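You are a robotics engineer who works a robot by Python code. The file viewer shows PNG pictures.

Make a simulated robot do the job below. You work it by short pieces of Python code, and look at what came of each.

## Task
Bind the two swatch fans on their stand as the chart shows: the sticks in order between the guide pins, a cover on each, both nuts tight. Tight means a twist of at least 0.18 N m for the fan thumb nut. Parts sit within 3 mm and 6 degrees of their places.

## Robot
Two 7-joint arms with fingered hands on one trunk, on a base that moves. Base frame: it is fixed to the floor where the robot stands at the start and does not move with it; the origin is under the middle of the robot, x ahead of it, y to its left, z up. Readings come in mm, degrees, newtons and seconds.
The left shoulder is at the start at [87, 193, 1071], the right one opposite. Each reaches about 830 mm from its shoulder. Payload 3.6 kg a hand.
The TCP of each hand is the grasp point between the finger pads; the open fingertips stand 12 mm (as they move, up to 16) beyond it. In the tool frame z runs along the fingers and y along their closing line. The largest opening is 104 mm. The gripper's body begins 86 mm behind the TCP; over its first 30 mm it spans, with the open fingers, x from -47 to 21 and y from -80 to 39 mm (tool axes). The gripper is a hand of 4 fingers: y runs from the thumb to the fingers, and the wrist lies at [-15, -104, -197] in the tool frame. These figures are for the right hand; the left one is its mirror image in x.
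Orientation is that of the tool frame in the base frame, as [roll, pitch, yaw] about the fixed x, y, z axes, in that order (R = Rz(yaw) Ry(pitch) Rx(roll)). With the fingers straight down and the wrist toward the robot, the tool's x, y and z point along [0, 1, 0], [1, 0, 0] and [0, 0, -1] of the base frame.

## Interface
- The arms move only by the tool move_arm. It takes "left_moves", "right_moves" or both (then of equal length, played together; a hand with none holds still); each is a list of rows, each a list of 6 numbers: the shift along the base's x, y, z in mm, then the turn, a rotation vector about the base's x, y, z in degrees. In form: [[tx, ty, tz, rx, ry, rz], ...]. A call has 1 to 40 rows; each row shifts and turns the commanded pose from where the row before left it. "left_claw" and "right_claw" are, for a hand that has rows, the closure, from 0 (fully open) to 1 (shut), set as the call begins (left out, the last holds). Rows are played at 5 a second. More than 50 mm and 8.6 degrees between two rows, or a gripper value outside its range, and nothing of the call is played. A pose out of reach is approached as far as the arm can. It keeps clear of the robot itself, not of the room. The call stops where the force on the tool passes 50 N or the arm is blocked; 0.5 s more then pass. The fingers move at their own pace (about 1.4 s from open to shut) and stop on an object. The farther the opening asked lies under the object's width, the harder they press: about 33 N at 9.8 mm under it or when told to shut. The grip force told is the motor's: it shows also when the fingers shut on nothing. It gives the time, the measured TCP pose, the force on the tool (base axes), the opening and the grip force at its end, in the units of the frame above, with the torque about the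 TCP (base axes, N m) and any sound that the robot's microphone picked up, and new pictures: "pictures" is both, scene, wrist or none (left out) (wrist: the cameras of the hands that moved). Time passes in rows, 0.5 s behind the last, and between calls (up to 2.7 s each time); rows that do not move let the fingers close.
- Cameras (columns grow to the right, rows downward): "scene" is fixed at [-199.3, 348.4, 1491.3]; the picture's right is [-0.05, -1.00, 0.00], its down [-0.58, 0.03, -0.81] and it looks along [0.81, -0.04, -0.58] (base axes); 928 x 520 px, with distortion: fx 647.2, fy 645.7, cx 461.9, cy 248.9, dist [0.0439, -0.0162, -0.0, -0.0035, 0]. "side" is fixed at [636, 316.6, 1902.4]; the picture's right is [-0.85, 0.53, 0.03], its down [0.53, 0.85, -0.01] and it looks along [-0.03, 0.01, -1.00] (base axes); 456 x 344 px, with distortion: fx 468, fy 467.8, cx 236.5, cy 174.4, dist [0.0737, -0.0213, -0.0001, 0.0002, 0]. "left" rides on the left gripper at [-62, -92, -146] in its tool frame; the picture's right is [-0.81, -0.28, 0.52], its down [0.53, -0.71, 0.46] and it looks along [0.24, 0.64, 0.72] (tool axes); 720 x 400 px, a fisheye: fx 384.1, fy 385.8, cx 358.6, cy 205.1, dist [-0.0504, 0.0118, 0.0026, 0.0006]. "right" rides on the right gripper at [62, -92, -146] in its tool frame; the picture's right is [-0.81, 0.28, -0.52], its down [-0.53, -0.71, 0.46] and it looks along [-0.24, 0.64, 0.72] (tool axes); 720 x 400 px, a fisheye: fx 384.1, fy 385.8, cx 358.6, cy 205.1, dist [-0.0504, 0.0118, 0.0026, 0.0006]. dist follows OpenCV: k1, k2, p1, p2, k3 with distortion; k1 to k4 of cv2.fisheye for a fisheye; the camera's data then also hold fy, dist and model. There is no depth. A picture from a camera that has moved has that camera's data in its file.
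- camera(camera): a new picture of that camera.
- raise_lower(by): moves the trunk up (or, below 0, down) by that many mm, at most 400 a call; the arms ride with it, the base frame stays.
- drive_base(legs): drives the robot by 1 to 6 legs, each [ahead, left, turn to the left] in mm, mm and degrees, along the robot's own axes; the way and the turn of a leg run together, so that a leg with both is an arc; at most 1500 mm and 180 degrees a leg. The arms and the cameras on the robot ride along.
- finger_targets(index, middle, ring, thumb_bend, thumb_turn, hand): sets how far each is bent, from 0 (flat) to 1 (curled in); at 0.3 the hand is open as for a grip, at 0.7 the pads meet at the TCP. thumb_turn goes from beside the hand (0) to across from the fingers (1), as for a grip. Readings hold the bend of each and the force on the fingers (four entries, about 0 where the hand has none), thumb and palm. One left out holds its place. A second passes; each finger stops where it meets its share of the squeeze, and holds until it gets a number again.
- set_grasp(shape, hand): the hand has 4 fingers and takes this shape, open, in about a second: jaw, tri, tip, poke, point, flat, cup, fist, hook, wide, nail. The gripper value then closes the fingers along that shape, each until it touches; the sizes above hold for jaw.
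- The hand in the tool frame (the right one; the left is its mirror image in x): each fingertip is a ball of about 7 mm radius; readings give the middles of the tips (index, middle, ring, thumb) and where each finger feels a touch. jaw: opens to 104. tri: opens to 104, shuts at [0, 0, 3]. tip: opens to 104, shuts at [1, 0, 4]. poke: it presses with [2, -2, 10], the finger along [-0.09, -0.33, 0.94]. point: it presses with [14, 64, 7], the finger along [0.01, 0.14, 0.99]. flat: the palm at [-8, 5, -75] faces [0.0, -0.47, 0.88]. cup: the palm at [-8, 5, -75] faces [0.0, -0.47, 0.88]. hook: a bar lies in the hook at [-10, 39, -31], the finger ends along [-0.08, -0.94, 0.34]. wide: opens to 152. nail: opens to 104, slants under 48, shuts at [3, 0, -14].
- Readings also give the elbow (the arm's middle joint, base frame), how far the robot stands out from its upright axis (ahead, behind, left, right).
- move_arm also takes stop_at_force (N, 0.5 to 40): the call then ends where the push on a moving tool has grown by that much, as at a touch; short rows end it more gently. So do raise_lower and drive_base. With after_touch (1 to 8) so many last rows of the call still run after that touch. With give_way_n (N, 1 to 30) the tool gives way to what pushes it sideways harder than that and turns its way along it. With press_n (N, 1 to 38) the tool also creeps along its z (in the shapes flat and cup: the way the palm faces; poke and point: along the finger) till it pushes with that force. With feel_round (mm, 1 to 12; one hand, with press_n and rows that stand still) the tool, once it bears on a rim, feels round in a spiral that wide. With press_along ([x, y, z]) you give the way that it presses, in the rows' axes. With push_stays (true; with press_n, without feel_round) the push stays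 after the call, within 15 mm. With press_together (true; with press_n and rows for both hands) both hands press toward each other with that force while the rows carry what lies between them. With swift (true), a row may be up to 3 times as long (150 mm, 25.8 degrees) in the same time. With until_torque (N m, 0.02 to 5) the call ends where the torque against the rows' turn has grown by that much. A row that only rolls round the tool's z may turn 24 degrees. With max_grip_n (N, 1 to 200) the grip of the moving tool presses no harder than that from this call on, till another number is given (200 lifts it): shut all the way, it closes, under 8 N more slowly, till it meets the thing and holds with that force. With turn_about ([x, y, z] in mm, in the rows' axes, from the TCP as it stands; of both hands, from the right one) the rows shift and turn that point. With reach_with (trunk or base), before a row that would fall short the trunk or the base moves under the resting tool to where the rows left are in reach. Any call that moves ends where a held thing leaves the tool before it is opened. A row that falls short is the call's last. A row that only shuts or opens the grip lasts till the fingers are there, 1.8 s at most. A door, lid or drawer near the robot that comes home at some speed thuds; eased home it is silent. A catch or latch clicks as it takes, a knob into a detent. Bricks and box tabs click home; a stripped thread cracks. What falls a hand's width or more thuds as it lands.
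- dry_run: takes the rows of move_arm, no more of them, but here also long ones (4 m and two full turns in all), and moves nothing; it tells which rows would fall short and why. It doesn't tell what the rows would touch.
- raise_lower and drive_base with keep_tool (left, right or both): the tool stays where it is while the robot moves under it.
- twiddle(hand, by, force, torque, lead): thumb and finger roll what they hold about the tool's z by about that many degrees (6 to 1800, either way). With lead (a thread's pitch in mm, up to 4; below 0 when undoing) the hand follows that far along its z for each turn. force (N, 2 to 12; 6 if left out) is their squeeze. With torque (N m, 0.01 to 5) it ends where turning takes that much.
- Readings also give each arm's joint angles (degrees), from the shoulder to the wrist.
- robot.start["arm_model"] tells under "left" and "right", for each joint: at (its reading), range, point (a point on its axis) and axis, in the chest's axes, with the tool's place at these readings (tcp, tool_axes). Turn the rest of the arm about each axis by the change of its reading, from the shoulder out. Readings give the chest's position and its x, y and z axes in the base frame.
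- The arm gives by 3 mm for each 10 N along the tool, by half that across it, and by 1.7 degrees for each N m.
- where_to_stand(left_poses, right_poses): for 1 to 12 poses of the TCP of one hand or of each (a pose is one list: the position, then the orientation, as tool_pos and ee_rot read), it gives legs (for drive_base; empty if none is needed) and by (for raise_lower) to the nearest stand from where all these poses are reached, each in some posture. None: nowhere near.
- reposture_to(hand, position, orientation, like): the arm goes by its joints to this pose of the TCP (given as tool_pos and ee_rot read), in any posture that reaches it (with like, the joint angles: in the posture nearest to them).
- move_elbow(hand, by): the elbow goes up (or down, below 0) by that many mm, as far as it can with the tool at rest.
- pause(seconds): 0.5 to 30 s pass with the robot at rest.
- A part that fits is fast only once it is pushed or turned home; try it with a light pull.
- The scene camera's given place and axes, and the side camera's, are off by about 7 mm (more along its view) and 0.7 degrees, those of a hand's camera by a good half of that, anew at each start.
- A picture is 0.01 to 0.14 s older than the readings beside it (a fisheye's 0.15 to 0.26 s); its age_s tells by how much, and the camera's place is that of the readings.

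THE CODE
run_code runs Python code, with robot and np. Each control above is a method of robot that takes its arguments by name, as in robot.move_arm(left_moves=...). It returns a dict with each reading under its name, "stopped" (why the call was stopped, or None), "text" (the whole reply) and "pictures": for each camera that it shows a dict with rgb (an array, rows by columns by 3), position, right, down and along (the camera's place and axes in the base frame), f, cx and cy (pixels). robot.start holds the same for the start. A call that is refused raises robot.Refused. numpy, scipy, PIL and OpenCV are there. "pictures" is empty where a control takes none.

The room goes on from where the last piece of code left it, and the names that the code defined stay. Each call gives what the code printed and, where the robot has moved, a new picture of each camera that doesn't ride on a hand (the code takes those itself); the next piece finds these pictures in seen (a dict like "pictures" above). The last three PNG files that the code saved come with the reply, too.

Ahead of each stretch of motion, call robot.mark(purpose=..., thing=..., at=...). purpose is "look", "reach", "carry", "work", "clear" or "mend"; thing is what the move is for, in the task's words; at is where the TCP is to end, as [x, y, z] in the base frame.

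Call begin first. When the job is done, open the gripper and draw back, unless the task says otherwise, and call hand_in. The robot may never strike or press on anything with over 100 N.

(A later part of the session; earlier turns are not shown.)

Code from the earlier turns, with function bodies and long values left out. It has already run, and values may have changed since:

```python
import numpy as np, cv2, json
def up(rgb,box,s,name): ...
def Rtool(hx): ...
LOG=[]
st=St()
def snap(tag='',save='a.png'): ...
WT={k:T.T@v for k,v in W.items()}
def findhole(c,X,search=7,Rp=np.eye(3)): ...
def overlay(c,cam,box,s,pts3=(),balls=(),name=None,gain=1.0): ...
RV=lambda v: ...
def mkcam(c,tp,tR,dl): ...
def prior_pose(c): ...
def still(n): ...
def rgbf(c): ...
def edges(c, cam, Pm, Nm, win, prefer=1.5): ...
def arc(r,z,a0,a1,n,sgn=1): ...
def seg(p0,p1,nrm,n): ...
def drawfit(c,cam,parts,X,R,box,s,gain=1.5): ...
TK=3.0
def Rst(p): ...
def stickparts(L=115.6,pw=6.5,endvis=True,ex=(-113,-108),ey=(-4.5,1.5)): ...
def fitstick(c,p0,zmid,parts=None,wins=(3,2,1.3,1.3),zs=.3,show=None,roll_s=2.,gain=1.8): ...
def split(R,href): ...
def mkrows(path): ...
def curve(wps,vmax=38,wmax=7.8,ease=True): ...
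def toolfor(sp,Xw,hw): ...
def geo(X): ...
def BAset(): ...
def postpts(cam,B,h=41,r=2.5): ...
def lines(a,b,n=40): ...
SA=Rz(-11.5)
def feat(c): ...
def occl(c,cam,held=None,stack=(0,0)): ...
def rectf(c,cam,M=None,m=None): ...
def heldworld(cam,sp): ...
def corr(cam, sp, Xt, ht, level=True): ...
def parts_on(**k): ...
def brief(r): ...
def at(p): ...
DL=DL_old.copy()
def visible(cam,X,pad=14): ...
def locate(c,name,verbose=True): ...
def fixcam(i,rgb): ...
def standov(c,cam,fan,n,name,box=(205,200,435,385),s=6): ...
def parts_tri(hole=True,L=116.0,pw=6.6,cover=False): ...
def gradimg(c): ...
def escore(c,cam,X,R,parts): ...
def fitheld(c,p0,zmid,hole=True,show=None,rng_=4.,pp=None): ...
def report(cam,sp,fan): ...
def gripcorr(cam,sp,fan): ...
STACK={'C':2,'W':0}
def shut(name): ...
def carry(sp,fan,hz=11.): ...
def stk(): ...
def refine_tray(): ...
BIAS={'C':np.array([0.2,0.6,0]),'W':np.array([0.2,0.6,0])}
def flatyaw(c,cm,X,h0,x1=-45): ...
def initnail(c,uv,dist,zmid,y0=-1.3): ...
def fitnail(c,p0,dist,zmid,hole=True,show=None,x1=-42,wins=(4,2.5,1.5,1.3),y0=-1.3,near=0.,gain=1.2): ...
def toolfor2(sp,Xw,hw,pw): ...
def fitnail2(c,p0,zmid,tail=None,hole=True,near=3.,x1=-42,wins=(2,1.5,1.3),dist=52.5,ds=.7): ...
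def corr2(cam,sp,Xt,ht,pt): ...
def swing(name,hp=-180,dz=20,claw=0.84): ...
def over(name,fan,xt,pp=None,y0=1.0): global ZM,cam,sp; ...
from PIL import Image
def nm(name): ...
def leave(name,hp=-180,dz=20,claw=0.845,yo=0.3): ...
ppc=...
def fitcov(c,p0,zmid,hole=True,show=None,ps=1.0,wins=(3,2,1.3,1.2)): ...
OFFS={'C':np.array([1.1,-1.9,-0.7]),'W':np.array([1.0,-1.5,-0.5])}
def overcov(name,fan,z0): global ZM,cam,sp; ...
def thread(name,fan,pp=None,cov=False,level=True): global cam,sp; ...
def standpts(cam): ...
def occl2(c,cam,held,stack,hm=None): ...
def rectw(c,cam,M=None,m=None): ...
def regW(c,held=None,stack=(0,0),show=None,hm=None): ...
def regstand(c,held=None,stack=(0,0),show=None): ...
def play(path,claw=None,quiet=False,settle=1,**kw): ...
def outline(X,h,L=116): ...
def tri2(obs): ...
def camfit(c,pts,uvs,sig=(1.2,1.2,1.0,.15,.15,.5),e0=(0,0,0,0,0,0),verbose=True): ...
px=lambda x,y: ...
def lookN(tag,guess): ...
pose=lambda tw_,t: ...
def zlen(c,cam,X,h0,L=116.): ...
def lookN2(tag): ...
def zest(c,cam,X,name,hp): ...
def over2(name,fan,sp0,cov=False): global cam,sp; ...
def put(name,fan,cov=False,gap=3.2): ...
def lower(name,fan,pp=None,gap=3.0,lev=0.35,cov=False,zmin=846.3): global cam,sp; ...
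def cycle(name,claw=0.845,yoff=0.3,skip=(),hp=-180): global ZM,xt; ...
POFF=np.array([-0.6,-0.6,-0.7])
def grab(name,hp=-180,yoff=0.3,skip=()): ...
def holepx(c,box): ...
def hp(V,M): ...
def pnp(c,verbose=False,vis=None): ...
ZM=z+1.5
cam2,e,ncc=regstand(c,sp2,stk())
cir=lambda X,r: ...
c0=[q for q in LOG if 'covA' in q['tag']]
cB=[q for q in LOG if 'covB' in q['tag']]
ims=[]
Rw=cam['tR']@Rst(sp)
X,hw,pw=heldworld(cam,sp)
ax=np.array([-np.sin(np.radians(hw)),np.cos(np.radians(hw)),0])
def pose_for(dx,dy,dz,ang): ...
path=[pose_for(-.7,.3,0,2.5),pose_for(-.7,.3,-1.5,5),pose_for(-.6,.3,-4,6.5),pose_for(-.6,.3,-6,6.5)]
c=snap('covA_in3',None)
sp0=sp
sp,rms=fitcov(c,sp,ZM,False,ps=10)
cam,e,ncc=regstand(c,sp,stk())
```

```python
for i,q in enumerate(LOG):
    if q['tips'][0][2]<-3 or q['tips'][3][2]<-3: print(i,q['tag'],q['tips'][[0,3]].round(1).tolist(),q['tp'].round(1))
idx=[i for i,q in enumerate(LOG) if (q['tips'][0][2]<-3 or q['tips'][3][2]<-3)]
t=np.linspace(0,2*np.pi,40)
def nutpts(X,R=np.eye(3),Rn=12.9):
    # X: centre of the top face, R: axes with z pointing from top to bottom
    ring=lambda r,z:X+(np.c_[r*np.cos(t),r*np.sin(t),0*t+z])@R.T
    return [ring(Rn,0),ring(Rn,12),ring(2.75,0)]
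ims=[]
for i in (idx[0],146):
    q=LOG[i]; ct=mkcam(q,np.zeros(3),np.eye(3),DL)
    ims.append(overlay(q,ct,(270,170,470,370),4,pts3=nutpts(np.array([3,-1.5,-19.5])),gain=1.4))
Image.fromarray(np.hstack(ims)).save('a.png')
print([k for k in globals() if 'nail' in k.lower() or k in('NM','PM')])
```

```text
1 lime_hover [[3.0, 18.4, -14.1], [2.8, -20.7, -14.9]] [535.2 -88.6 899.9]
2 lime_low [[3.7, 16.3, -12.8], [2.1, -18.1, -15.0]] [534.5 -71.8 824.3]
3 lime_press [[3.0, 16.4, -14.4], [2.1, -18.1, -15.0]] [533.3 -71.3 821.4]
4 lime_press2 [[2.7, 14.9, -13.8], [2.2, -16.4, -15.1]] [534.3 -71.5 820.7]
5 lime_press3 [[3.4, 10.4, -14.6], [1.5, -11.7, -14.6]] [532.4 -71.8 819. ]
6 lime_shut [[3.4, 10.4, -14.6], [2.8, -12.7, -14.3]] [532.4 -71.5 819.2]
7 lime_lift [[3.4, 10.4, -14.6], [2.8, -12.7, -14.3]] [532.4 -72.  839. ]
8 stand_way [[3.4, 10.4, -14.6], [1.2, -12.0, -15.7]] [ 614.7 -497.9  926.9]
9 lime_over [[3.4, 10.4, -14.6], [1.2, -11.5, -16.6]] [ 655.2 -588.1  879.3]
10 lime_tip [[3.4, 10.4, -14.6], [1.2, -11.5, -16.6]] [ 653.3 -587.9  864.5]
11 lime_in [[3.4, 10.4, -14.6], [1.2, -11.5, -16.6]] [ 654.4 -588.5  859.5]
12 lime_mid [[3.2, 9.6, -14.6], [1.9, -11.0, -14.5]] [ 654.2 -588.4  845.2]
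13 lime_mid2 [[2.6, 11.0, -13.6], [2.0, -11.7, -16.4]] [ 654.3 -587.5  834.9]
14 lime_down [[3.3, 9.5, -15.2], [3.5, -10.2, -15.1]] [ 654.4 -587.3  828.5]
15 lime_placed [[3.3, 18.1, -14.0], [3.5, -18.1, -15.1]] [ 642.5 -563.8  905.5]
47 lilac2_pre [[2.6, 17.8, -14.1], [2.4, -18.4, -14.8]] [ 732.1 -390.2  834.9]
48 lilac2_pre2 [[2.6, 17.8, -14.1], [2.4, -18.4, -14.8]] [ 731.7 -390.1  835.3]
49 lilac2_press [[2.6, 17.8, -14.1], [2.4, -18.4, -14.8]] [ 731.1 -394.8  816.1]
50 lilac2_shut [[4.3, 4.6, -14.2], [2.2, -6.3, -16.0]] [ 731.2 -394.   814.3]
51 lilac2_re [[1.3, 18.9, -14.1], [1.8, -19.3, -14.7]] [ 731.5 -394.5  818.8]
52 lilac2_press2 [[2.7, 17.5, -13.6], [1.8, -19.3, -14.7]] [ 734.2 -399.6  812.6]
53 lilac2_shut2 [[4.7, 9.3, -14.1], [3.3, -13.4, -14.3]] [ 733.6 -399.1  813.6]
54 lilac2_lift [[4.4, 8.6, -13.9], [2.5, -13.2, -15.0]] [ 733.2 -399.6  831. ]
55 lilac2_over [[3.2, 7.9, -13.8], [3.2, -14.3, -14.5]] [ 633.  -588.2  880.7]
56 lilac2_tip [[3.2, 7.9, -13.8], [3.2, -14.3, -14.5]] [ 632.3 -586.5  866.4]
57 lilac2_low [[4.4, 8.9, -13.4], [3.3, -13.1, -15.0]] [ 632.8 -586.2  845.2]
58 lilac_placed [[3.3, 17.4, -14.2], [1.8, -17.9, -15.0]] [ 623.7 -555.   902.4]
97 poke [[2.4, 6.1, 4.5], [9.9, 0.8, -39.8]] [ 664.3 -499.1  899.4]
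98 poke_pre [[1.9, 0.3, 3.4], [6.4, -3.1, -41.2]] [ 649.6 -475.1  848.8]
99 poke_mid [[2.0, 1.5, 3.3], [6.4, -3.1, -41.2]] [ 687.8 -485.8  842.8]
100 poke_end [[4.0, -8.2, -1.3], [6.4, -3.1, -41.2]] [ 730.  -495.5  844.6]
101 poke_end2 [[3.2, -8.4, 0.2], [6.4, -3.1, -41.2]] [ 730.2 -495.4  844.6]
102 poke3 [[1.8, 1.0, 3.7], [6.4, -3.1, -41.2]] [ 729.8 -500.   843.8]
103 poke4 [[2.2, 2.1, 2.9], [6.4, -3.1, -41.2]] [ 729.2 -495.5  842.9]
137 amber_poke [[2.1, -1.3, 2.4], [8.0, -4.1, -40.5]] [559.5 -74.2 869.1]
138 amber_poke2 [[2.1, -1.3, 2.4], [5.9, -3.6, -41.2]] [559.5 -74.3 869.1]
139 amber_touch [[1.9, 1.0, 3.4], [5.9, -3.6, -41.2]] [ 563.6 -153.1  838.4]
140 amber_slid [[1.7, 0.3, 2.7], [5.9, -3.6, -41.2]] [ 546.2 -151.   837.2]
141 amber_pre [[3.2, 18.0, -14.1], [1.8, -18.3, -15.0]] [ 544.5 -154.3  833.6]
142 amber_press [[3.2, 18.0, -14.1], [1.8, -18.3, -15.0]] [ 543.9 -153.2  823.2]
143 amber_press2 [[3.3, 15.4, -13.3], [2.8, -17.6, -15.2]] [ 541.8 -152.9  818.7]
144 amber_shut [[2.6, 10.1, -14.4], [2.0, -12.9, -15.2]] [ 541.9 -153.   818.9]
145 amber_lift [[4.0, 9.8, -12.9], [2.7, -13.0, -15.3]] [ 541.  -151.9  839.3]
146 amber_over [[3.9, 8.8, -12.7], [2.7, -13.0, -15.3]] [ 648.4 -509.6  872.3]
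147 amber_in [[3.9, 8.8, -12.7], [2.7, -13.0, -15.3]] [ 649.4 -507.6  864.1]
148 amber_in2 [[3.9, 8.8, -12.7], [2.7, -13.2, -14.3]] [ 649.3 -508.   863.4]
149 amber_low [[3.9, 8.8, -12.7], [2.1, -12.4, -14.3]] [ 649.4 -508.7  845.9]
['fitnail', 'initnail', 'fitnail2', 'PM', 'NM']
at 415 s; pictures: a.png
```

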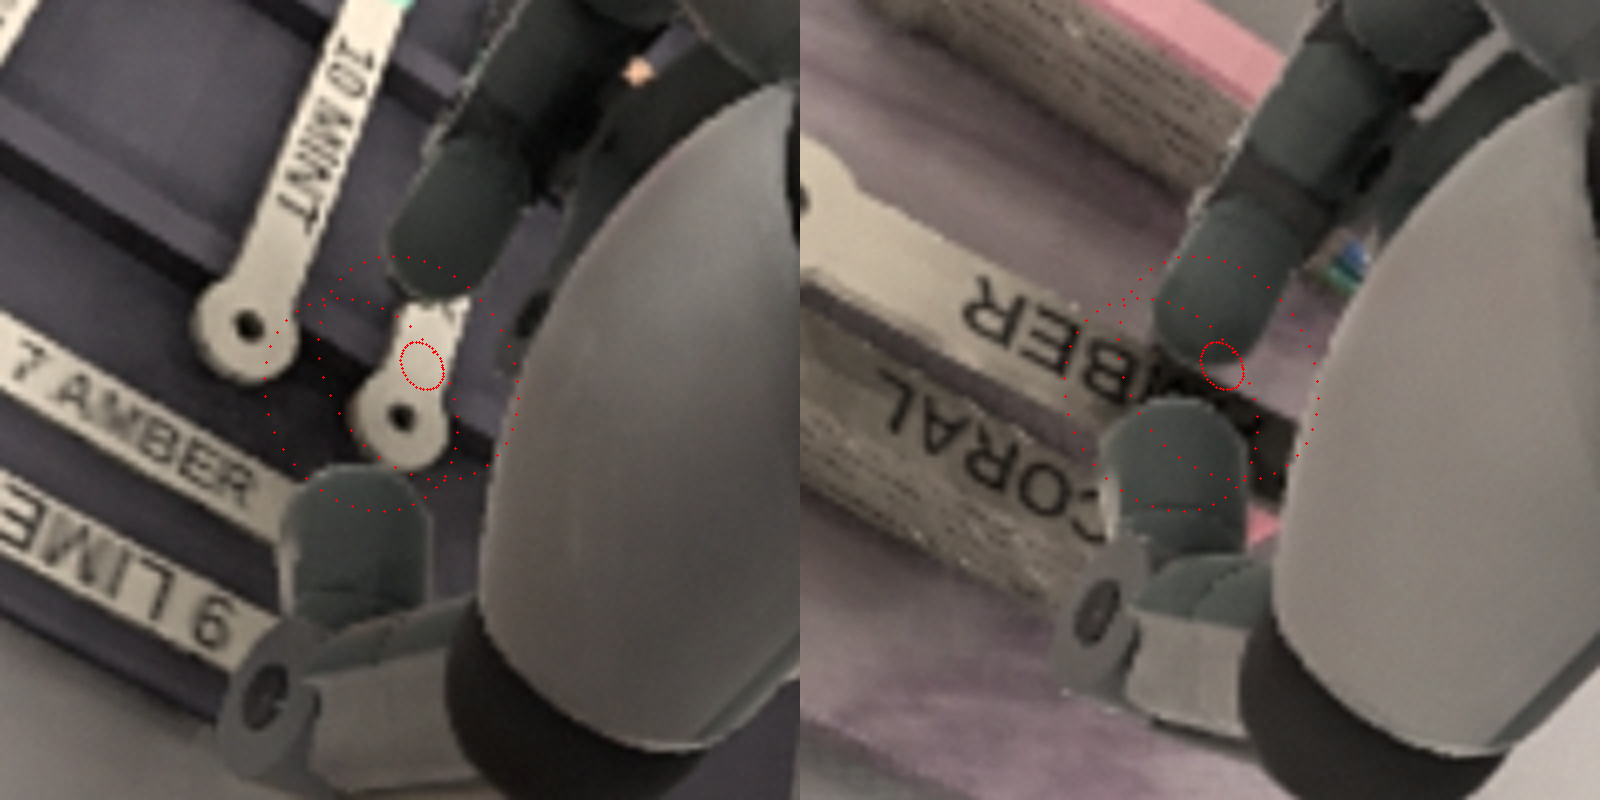

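```python
zb=(cam['tp']+cam['tR']@[0,0,ZM+1.5])[2]; print(zb)
h,t0=split(st.R,st.h); p=st.p.copy(); drop=min(zb-856.8,7.2)
r=play([(p+SA@np.array([-.1,0,0])-[0,0,z],h,t0) for z in (1.2,drop/2+.5,drop,drop)],stop_at_force=3)
c=snap('covA_low',None); sp0=sp
sp,rms=fitcov(c,sp,ZM,False,ps=10); print('change in hand',sp-sp0,round(rms,2))
cam,e,ncc=regstand(c,sp,(9,9)); print('reg',e,round(ncc,2)); report(cam,sp,'W')
overlay(c,cam,(235,185,485,385),5,name='a.png',gain=1.2);
```

```text
863.552793664441
t 416.0 tcp [ 667.4 -510.1  862.2] hx -6.7 | cmd [ 667.2 -509.7  862.5] -6.3 | F [-0.9 -0.3  0.8] M [-0.03 -0.01 -0.03] w 7.5 g 5.1 ff [1.8, 2.2, 0.1, 0.1, 4.1] touch [[8.2, 7.1, 3.2], [-8.3, 5.1, 4.2], None, [0.2, -6.1, 4.3]]
change in hand [-1.07  2.42  1.97 -3.18  3.15  0.31] 0.21
reg [ 0.76  0.67  0.44 -0.66] 0.9
hole-tip (stand axes) [ -0.31  -1.21 -13.14] heading -14.05 pitch -3.53 at pins [-0.09  2.2  -0.2 ]
at 416 s; pictures: scene, side, a.png
```

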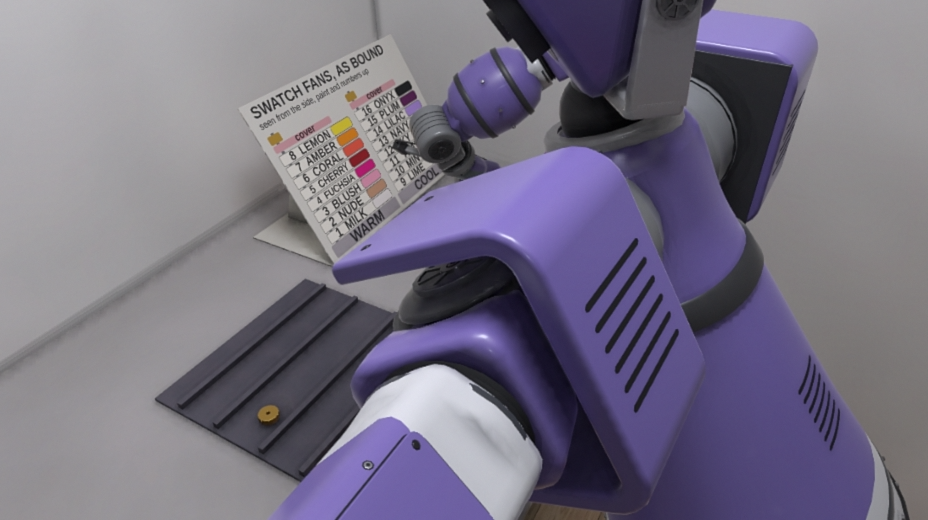

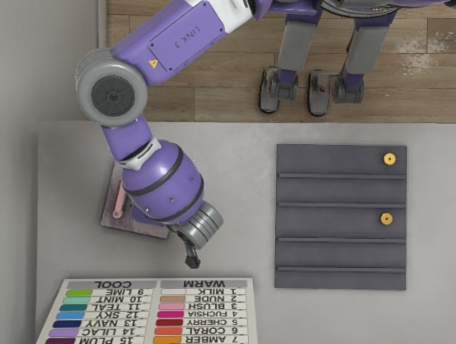

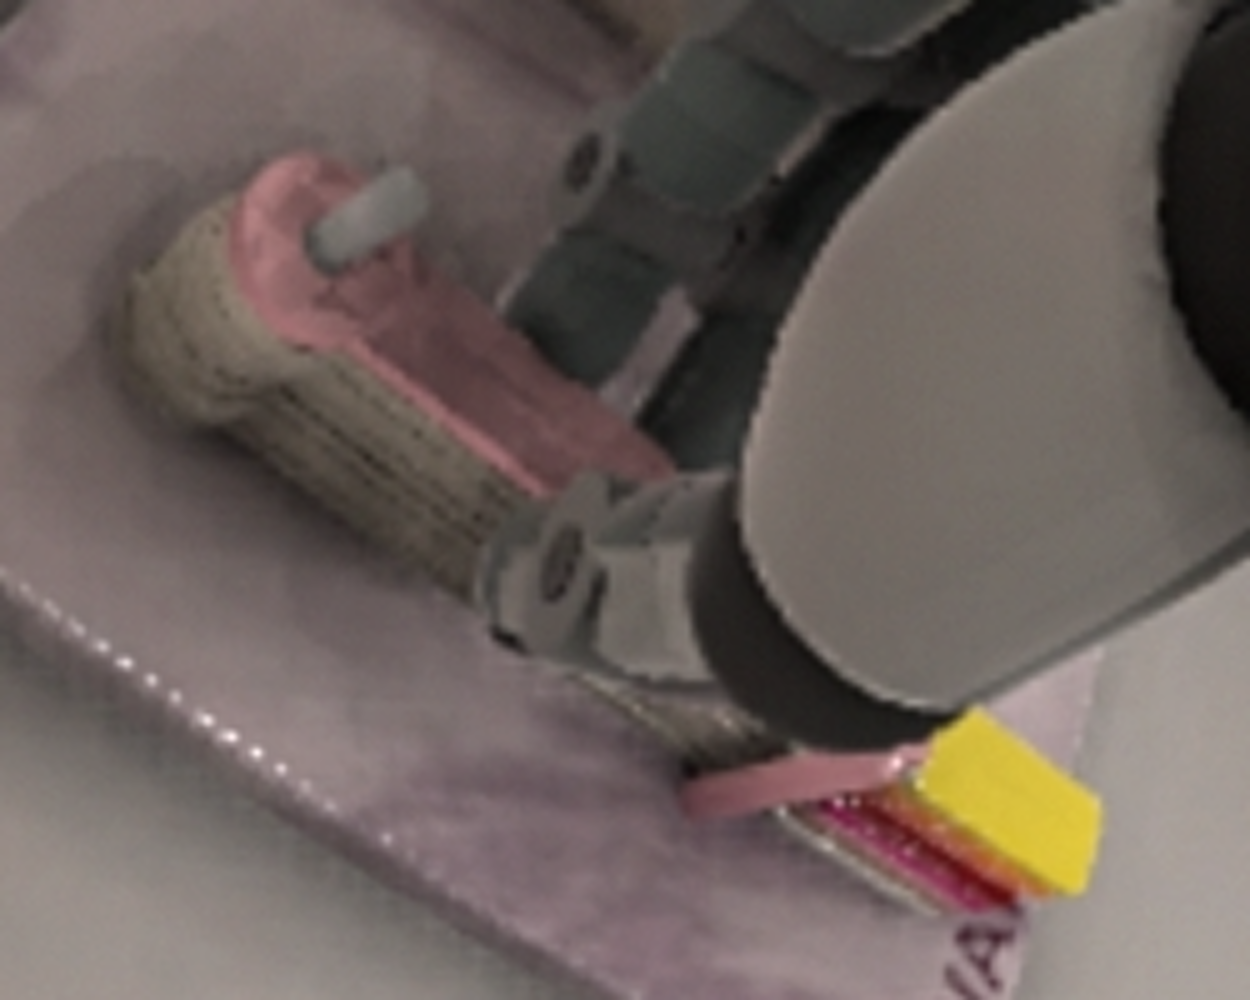

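```python
STACK['W']=9
p0=st.p.copy(); h0,t0=split(st.R,st.h); top=np.array([p0[0]-4,p0[1]+8,900.])
robot.mark(purpose='clear',thing='cover of the warm fan',at=at(top))
path=[(p0,h0,t0),(p0+[0,0,1],h0,t0)]+curve([(p0+[0,0,16],h0,t0*.7),(top,h0-4,t0*0)],vmax=18)
r=play(path,claw=0.845,settle=0)
robot.mark(purpose='reach',thing='fan thumb nut',at=at(np.array([689.5,9.3,819])))
r=robot.set_grasp(shape='nail',hand='right'); st.r=r; brief(r); print(r['right_fingertips'])
c=snap('covA_placed','a.png')
q=robot.camera(camera='side')['pictures']['side']; up(q['rgb'],(340,130,430,250),8,'b.png')
```

```text
t 418.3 tcp [ 663.5 -503.   899.9] hx -10.5 | cmd [ 663.2 -501.7  900. ] -10.3 | F [-0.   0.4 -1. ] M [-0.02 -0.02  0.  ] w 17.5 g 0.0 ff [0.1, 0.0, 0.0, 0.0, 0.0] touch None
t 419.2 tcp [ 663.5 -502.6  899.6] hx -10.4 | cmd [ 663.2 -501.7  900. ] -10.3 | F [0.1 0.2 0.4] M [-0.   -0.01 -0.03] w 92.1 g 0.0 ff [0.1, 0.0, 0.0, 0.0, 0.0] touch None
[[0.8, 57.8, 2.5], [-9.4, -3.0, -45.1], [-25.2, -6.6, -55.9], [-0.2, -58.9, 1.4]]
at 420 s; pictures: scene, side, a.png, b.png
```

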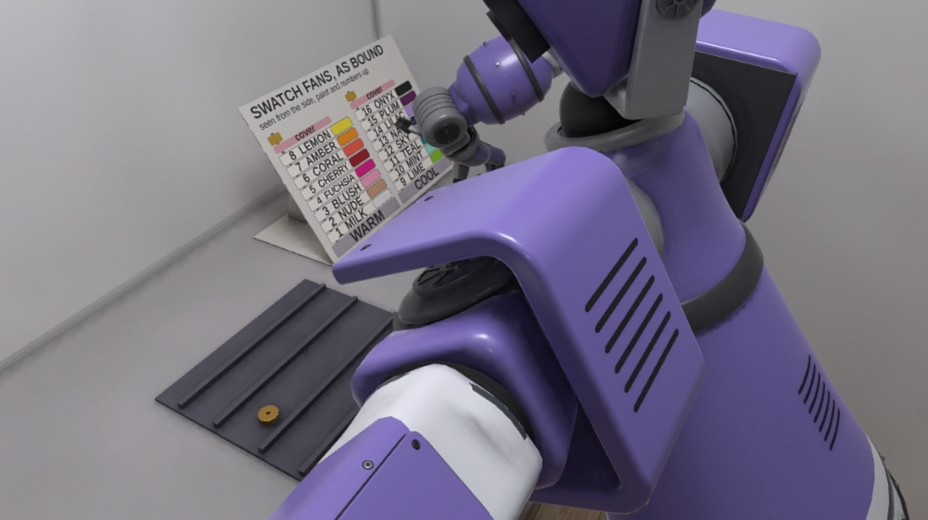

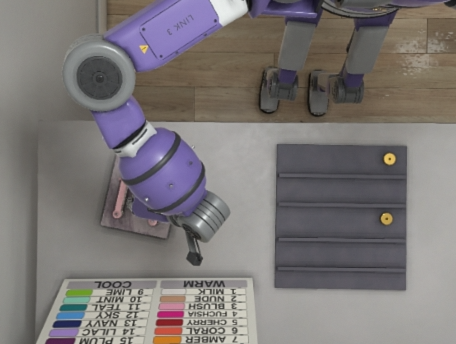

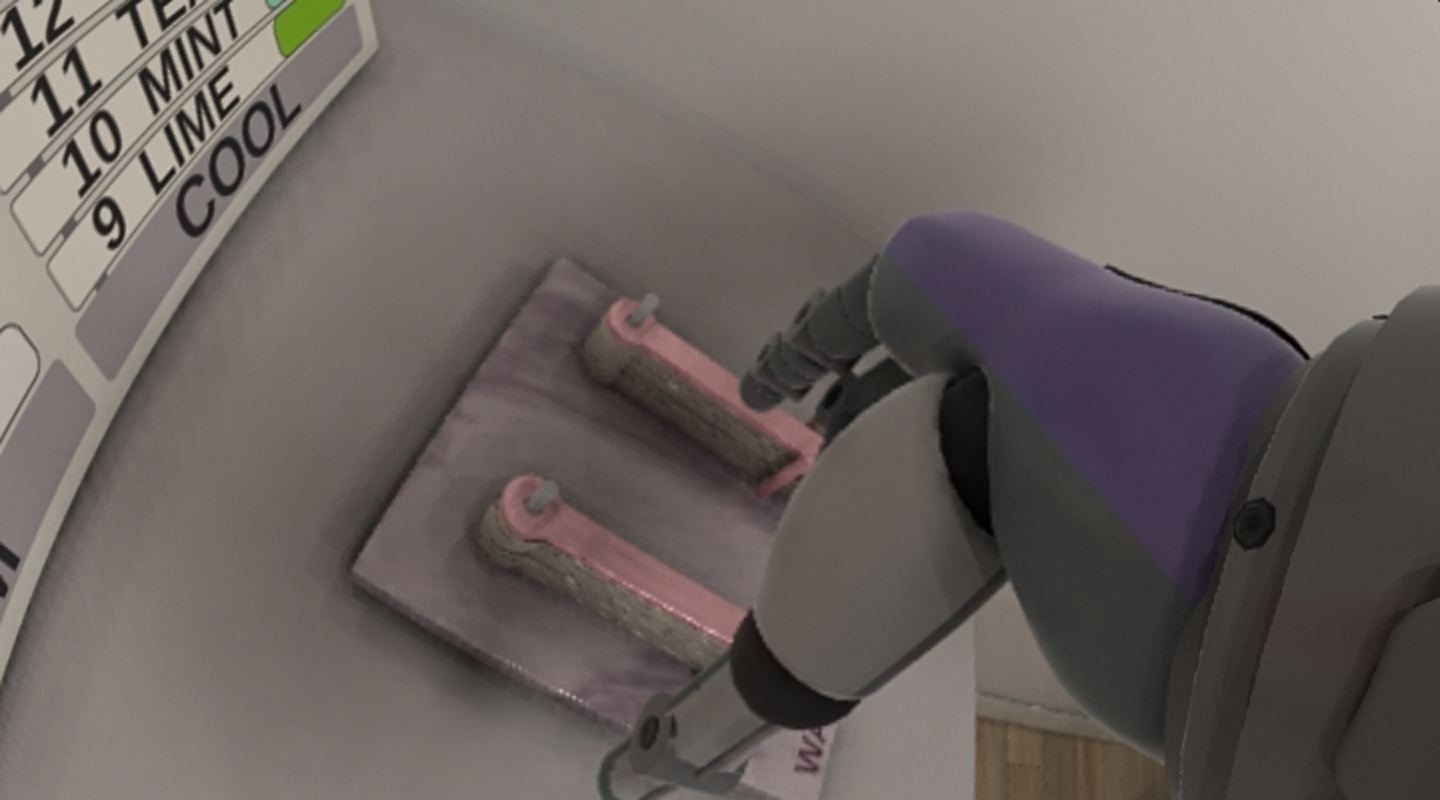

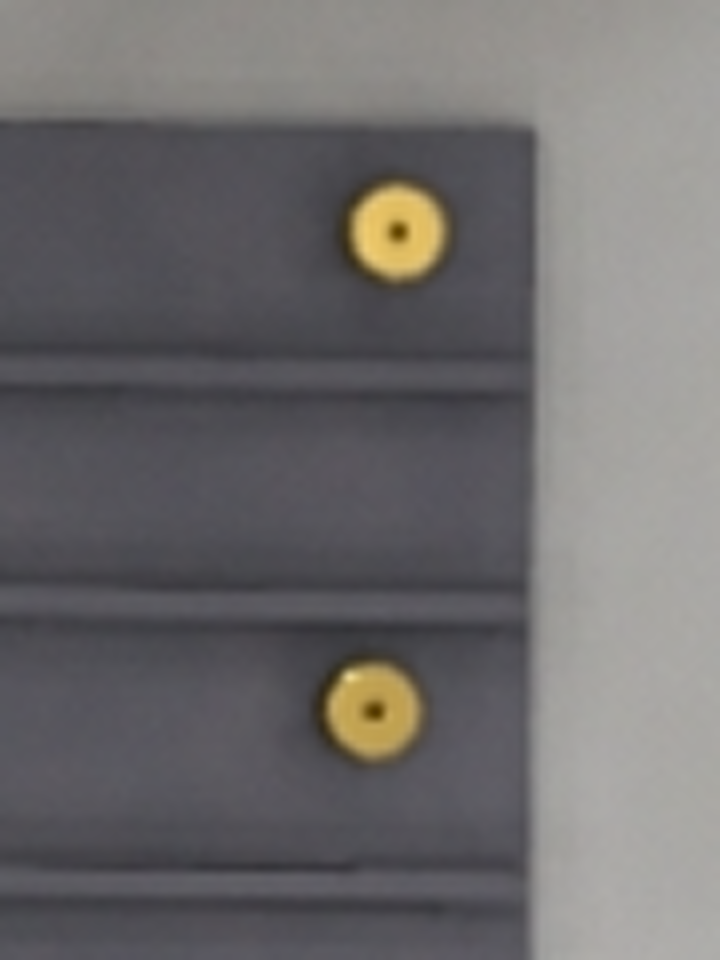

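```python
NH=-168
def tonut(name,hz=20,claw=0.635,hn=NH,lift=False):
    tp=WT[name]*[1,1,0]+[0,0,819.5]-Rtool(hn)@np.array([2.5,-.3,0]); pg=tp-POFF+[0,0,hz]
    robot.mark(purpose='reach',thing='fan thumb nut',at=at(tp))
    p0=st.p.copy(); h0,t0=split(st.R,st.h); mid=np.array([(p0[0]+pg[0])/2-45,(p0[1]+pg[1])/2,912])
    wps=[(p0+[0,0,26],h0),(p0+[-8,25,48],h0-9)] if lift else [(p0+[-10,35,8],h0-11)]
    path=curve(wps+[(mid,(h0+hn)/2),(pg+[-3,-22,24],hn+7),(pg+[0,0,2],hn)])+[(pg,hn,np.zeros(3))]
    rows,_,_=mkrows(path); o=robot.dry_run(right_moves=rows)['text']; assert o.startswith('every row'),o
    print(len(rows),'rows')
    return play(path,claw=claw)
r=tonut('nutB'); print(r['right_fingertips'])
c=snap('nutB_pre',None); cam=mkcam(c,*prior_pose(c),DL)
overlay(c,cam,(250,170,450,370),5,pts3=nutpts(WT['nutB'],np.diag([1,-1,-1.])),name='a.png',gain=1.2); print(WT['nutB'])
```

```text
23 rows
t 425.1 tcp [692.7   9.8 837.7] hx -168.1 | cmd [692.5  10.7 840.2] -168.0 | F [ 0.3 -0.7 -0.6] M [ 0.04 -0.02  0.01] w 38.4 g 0.1 ff [0.1, 0.0, 0.0, 0.0, 0.1] touch None
[[1.8, 26.1, -13.5], [-8.7, -3.3, -47.0], [-25.2, -6.6, -55.9], [0.8, -27.1, -15.3]]
[689.53   9.26 836.71]
at 425 s; pictures: scene, side, a.png
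```

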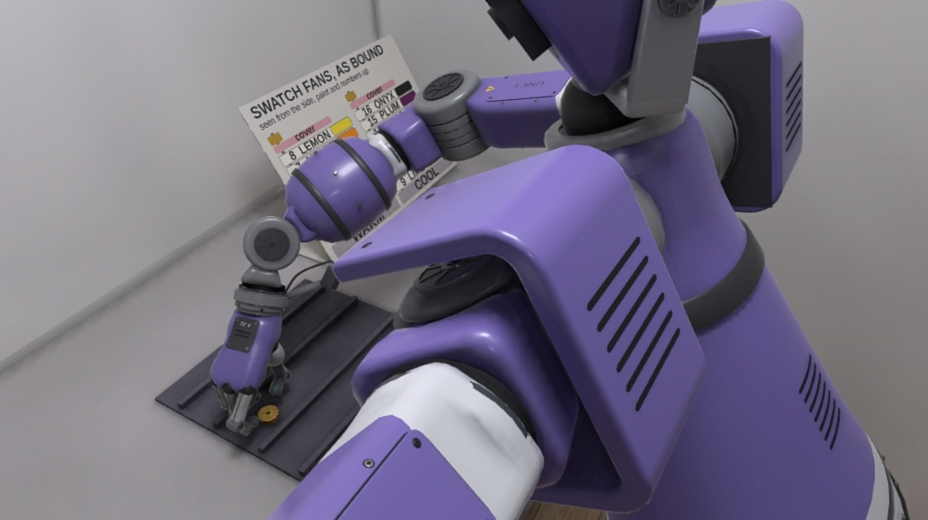

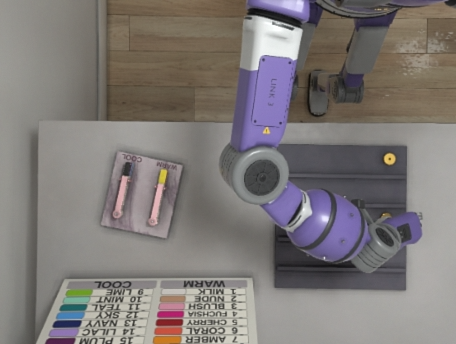

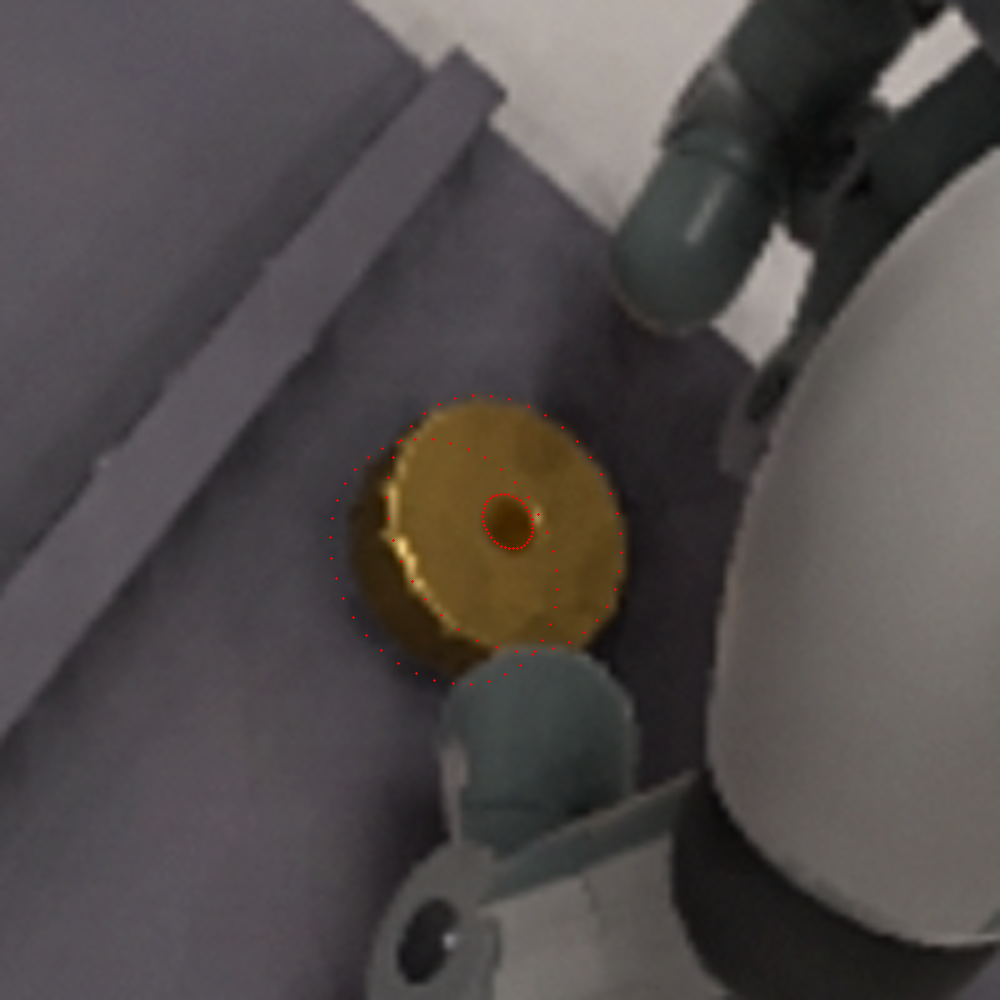

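```python
def nutloc(c,X0):
    cam=mkcam(c,*prior_pose(c),DL); X,r_,e,s_=findhole(cam,X0,5)
    print('hole',X,'r %.2f e %.2f s %.1f'%(r_,e,s_),'in tool',cam['tR'].T@(X-cam['tp']),'tool',cam['tp']); return cam,X
c=snap('nutB_pre2',None); cam,X=nutloc(c,WT['nutB'])
tips=np.array(st.r['right_fingertips']); mid=(tips[0]+tips[3])/2; print(mid)
tgt=np.array([X[0],X[1],0])-(cam['tR']@np.array([2.0,-.4,0]))*[1,1,0]+[0,0,819.8]
d=tgt-cam['tp']; print('move',d)
assert np.linalg.norm(d[:2])<4
p=st.p+d
r=play([(p+[0,0,z],st.h) for z in (13,8,3.5,0,0)],stop_at_force=3)
c=snap('nutB_down',None); cam,X2=nutloc(c,X); print(r['right_fingertips'])
overlay(c,cam,(270,170,470,370),5,pts3=nutpts(X2,np.diag([1,-1,-1.])),name='a.png',gain=1.2);
```

```text
hole [689.98   8.96 836.71] r 2.69 e 0.23 s 27.7 in tool [ 2.95 -0.64  1.24] tool [692.73  10.19 837.96]
[  1.3  -0.5 -14.4]
move [ -0.88  -0.43 -18.16]
t 426.5 tcp [691.9  10.5 820.4] hx -168.0 | cmd [691.6  10.2 822. ] -168.0 | F [-0.1  0.1  0.7] M [-0.02 -0.   -0.01] w 38.4 g 0.0 ff [0.0, 0.1, 0.1, 0.1, 0.0] touch None
hole [690.38  10.16 836.71] r 2.71 e 0.11 s 20.9 in tool [  1.51  -0.31 -16.37] tool [691.81  10.86 820.34]
[[1.8, 26.1, -13.5], [-8.7, -3.3, -47.0], [-25.2, -6.6, -55.9], [0.8, -27.1, -15.3]]
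at 427 s; pictures: scene, side, a.png
```

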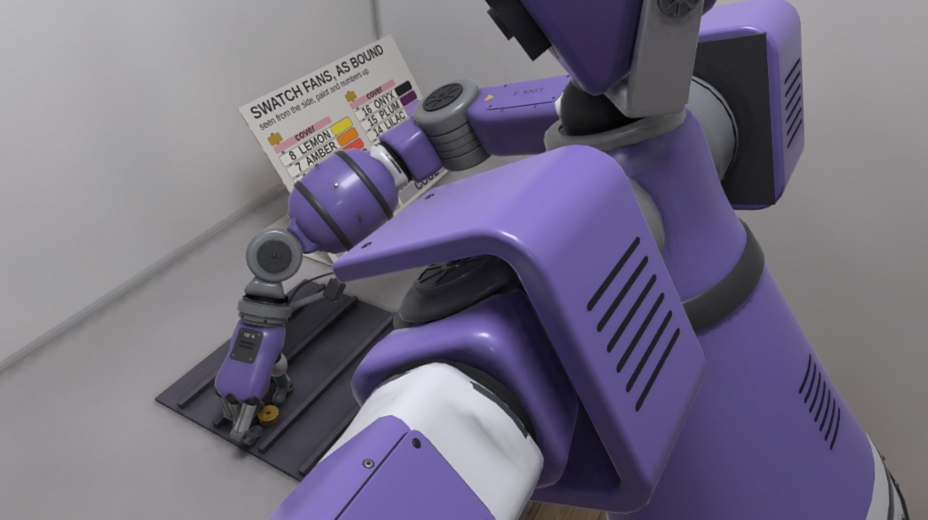

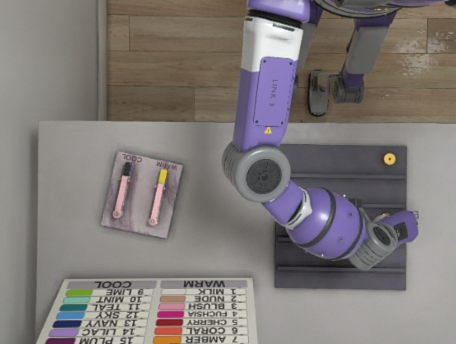

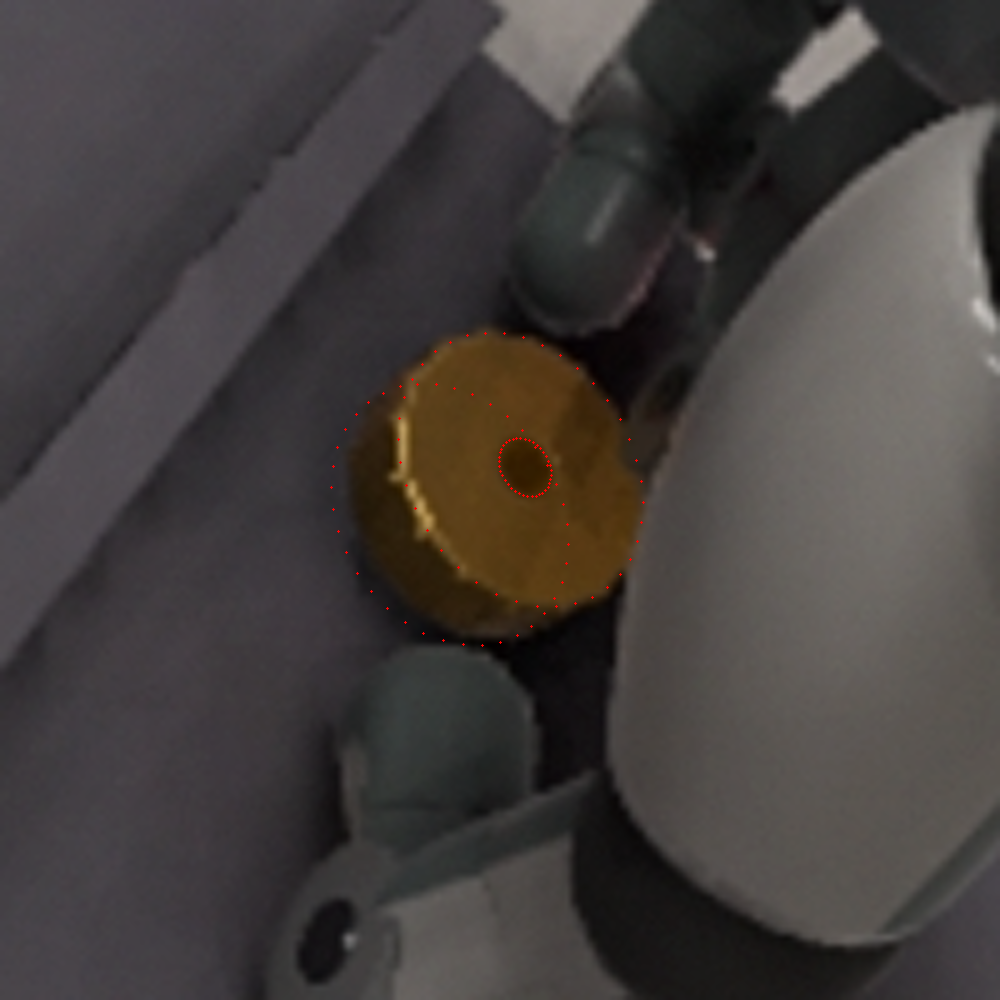

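```python
p=st.p-[0,0,1.2]
r=play([(p,st.h)]*4,claw=1.0,max_grip_n=6); print(r['right_fingertips'])
c=snap('nutB_shut',None); cam,X2=nutloc(c,X2)
overlay(c,cam,(270,170,470,370),5,pts3=nutpts(X2,np.diag([1,-1,-1.])),name='a.png',gain=1.2);
```

```text
t 428.0 tcp [691.5  10.9 820.4] hx -168.0 | cmd [691.6  10.2 820.8] -168.0 | F [-1.3  0.8  0.3] M [ 0.02 -0.01  0.  ] w 19.5 g 5.9 ff [5.4, 0.0, 0.0, 0.1, 5.6] touch [[1.8, 12.2, -13.9], None, None, [2.7, -12.5, -14.4]]
[[3.3, 16.0, -13.7], [-8.7, -3.3, -50.4], [-25.0, -6.1, -58.7], [1.8, -20.0, -15.0]]
hole [689.49  11.37 836.71] r 2.65 e 0.19 s 24.1 in tool [  1.61   0.4  -16.88] tool [691.18  11.4  819.84]
at 428 s; pictures: scene, side, a.png
```

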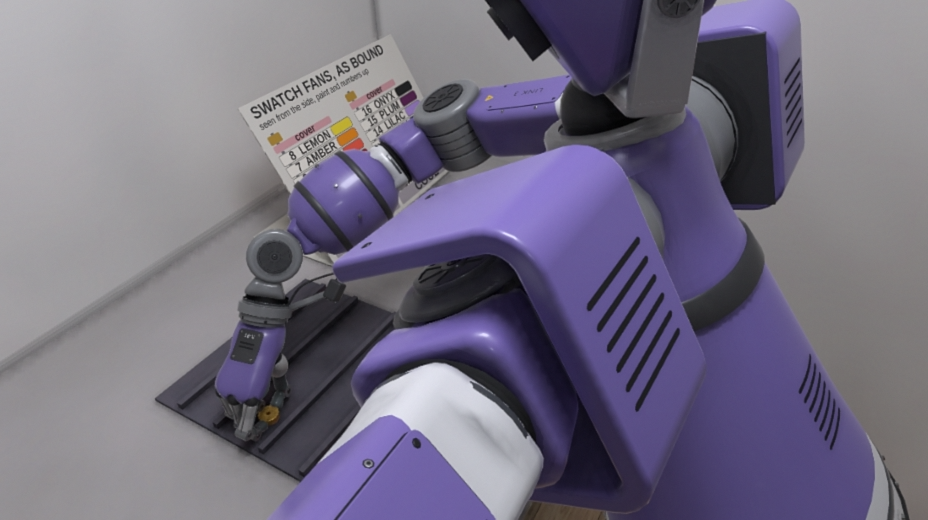

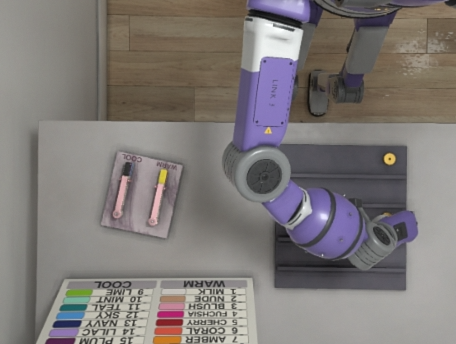

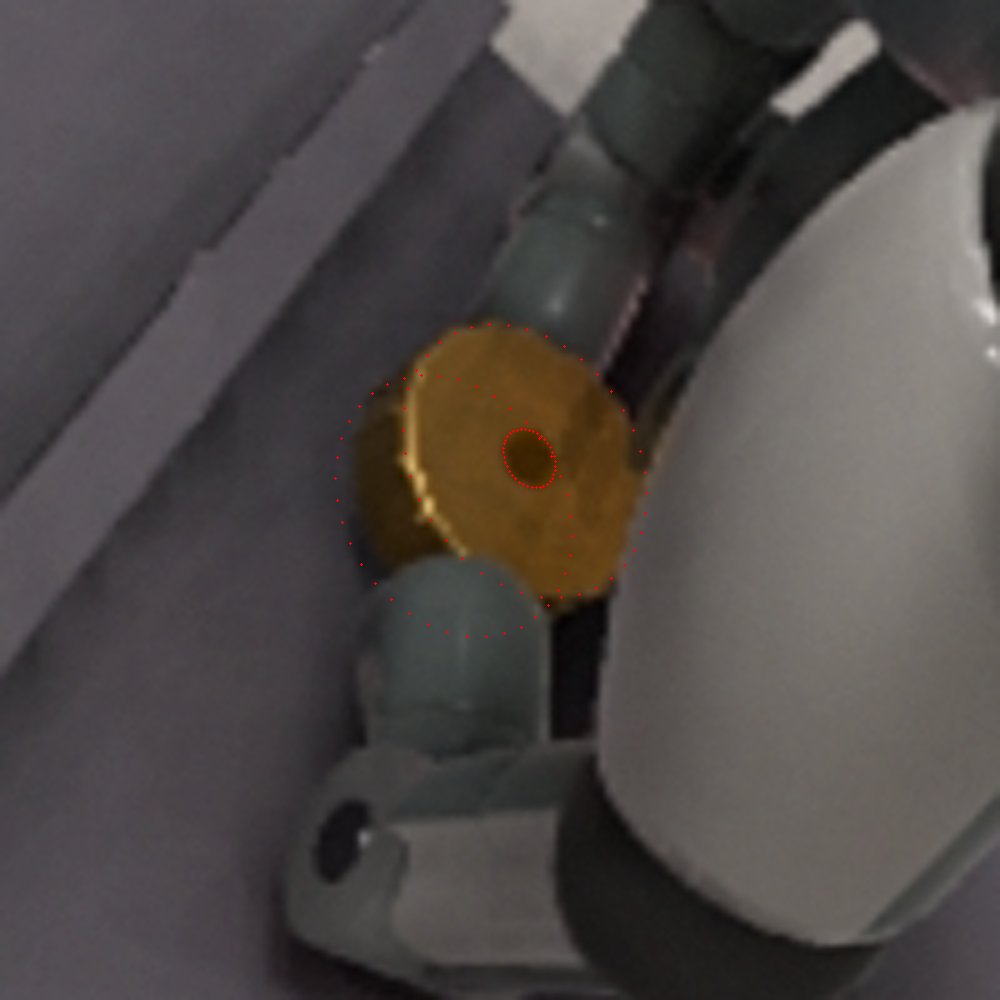

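```python
robot.mark(purpose='carry',thing='fan thumb nut',at=at(WT['postCt']*[1,1,0]+[0,0,855]))
p=st.p.copy()
r=play([(p+[0,0,z],st.h) for z in (4,12,20,26)]); print(r['right_fingertips'])
c=snap('nutB_lift',None); ct=mkcam(c,np.zeros(3),np.eye(3),DL)
X,r_,e,s_=findhole(ct,np.array([1.6,.4,-16.9]),4); print(X,r_,e,s_)
overlay(c,ct,(270,170,470,370),5,pts3=nutpts(X),name='a.png',gain=1.2)
print(OFFS)
```

```text
t 429.4 tcp [690.8  10.8 845.4] hx -168.0 | cmd [691.6  10.2 846.8] -168.0 | F [ 0.5  1.  -0.7] M [ 0.04 -0.03 -0.01] w 18.5 g 5.2 ff [6.4, 0.1, 0.1, 0.1, 6.4] touch [[2.7, 11.9, -13.0], None, None, [2.4, -13.0, -14.8]]
[[3.6, 16.5, -13.5], [-9.0, -1.7, -59.2], [-24.8, -4.7, -65.9], [2.4, -18.2, -15.1]]
[  1.95   0.09 -16.9 ] 2.705941560907941 0.12412069948039767 18.34567088393944
{'C': array([ 1.1, -1.9, -0.7]), 'W': array([ 1.2, -0.6,  0.8])}
at 429 s; pictures: scene, side, a.png
```

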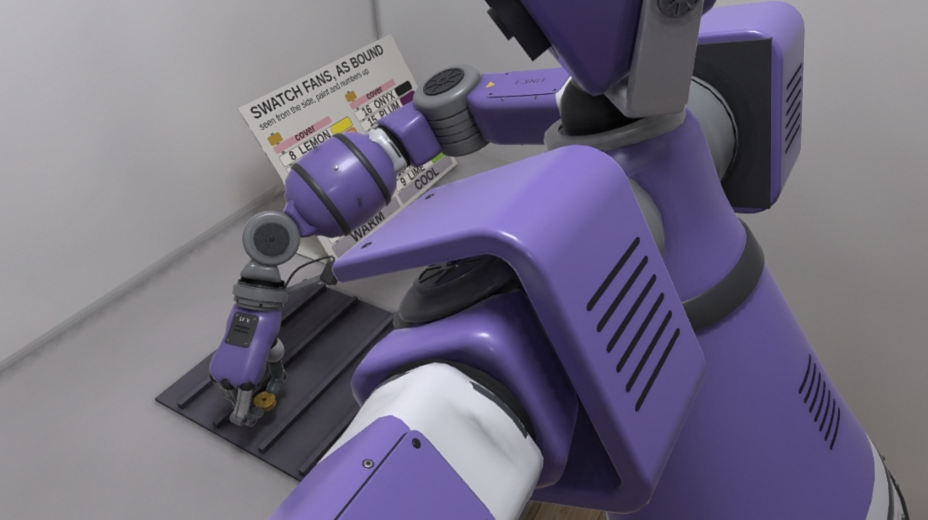

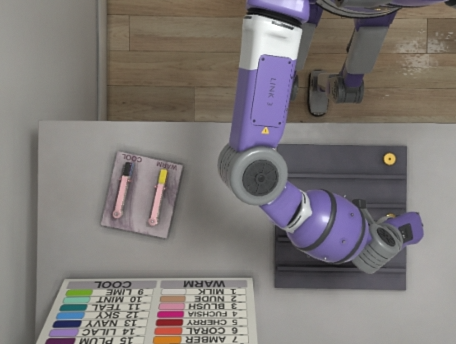

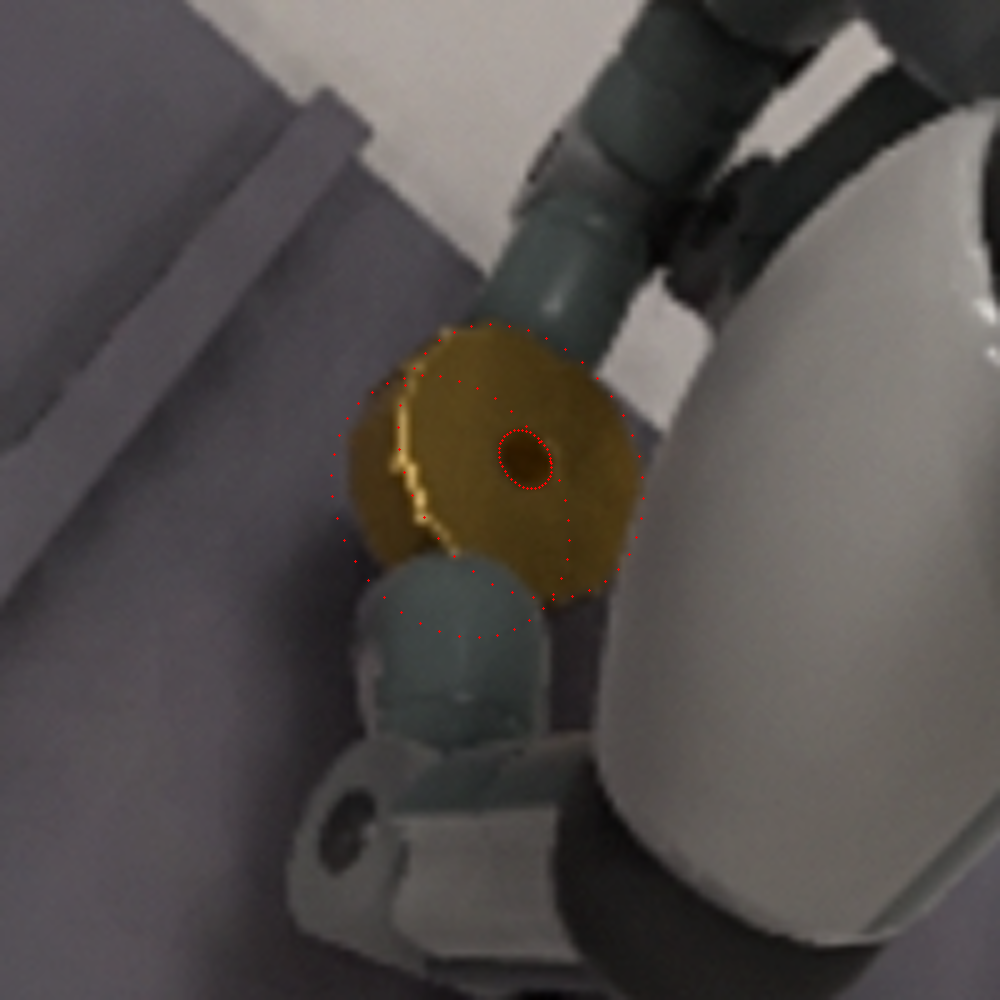

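```python
NP=np.array([2.25,-.35,-17.5]); NT=12.3; PTOP=873.4
def carrynut(fan,hs=-12,gap=8,hole=None):
    hole=NP if hole is None else hole
    Xt=(WT['post'+fan+'t']+SA@BIAS[fan])*[1,1,0]+[0,0,PTOP+gap+NT]
    p=Xt-Rtool(hs)@hole-OFFS[fan]; p0=st.p.copy(); h0=st.h
    mid=np.array([(p0[0]+p[0])/2-45,(p0[1]+p[1])/2,912])
    path=curve([(p0+[-4,-22,28],h0+7),(mid,(h0+hs)/2),(p+[-5,26,18],hs-8),(p+[0,0,2],hs)],vmax=34,wmax=7.2)+[(p,hs,np.zeros(3))]
    rows,_,_=mkrows(path); o=robot.dry_run(right_moves=rows)['text']; assert o.startswith('every row'),o
    print(len(rows),'rows'); return play(path)
r=carrynut('C'); print(r['right_fingertips'])
c=snap('nutB_over','b.png'); ct=mkcam(c,np.zeros(3),np.eye(3),DL)
X,r_,e,s_=findhole(ct,NP,4); print(X,r_,e,s_)
overlay(c,ct,(270,170,470,370),5,pts3=nutpts(X,Rn=12.5),name='a.png',gain=1.2)
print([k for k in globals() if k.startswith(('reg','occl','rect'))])
```

```text
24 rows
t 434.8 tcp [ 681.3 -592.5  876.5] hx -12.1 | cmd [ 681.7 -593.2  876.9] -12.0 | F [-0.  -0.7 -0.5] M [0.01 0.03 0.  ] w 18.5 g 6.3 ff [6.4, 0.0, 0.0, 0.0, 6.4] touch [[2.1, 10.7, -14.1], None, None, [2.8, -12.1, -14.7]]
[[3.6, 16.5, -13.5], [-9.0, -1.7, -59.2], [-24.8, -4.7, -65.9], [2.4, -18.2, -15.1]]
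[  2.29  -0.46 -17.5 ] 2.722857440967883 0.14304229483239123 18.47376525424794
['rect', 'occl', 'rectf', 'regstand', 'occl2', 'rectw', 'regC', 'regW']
at 435 s; pictures: scene, side, b.png, a.png
```

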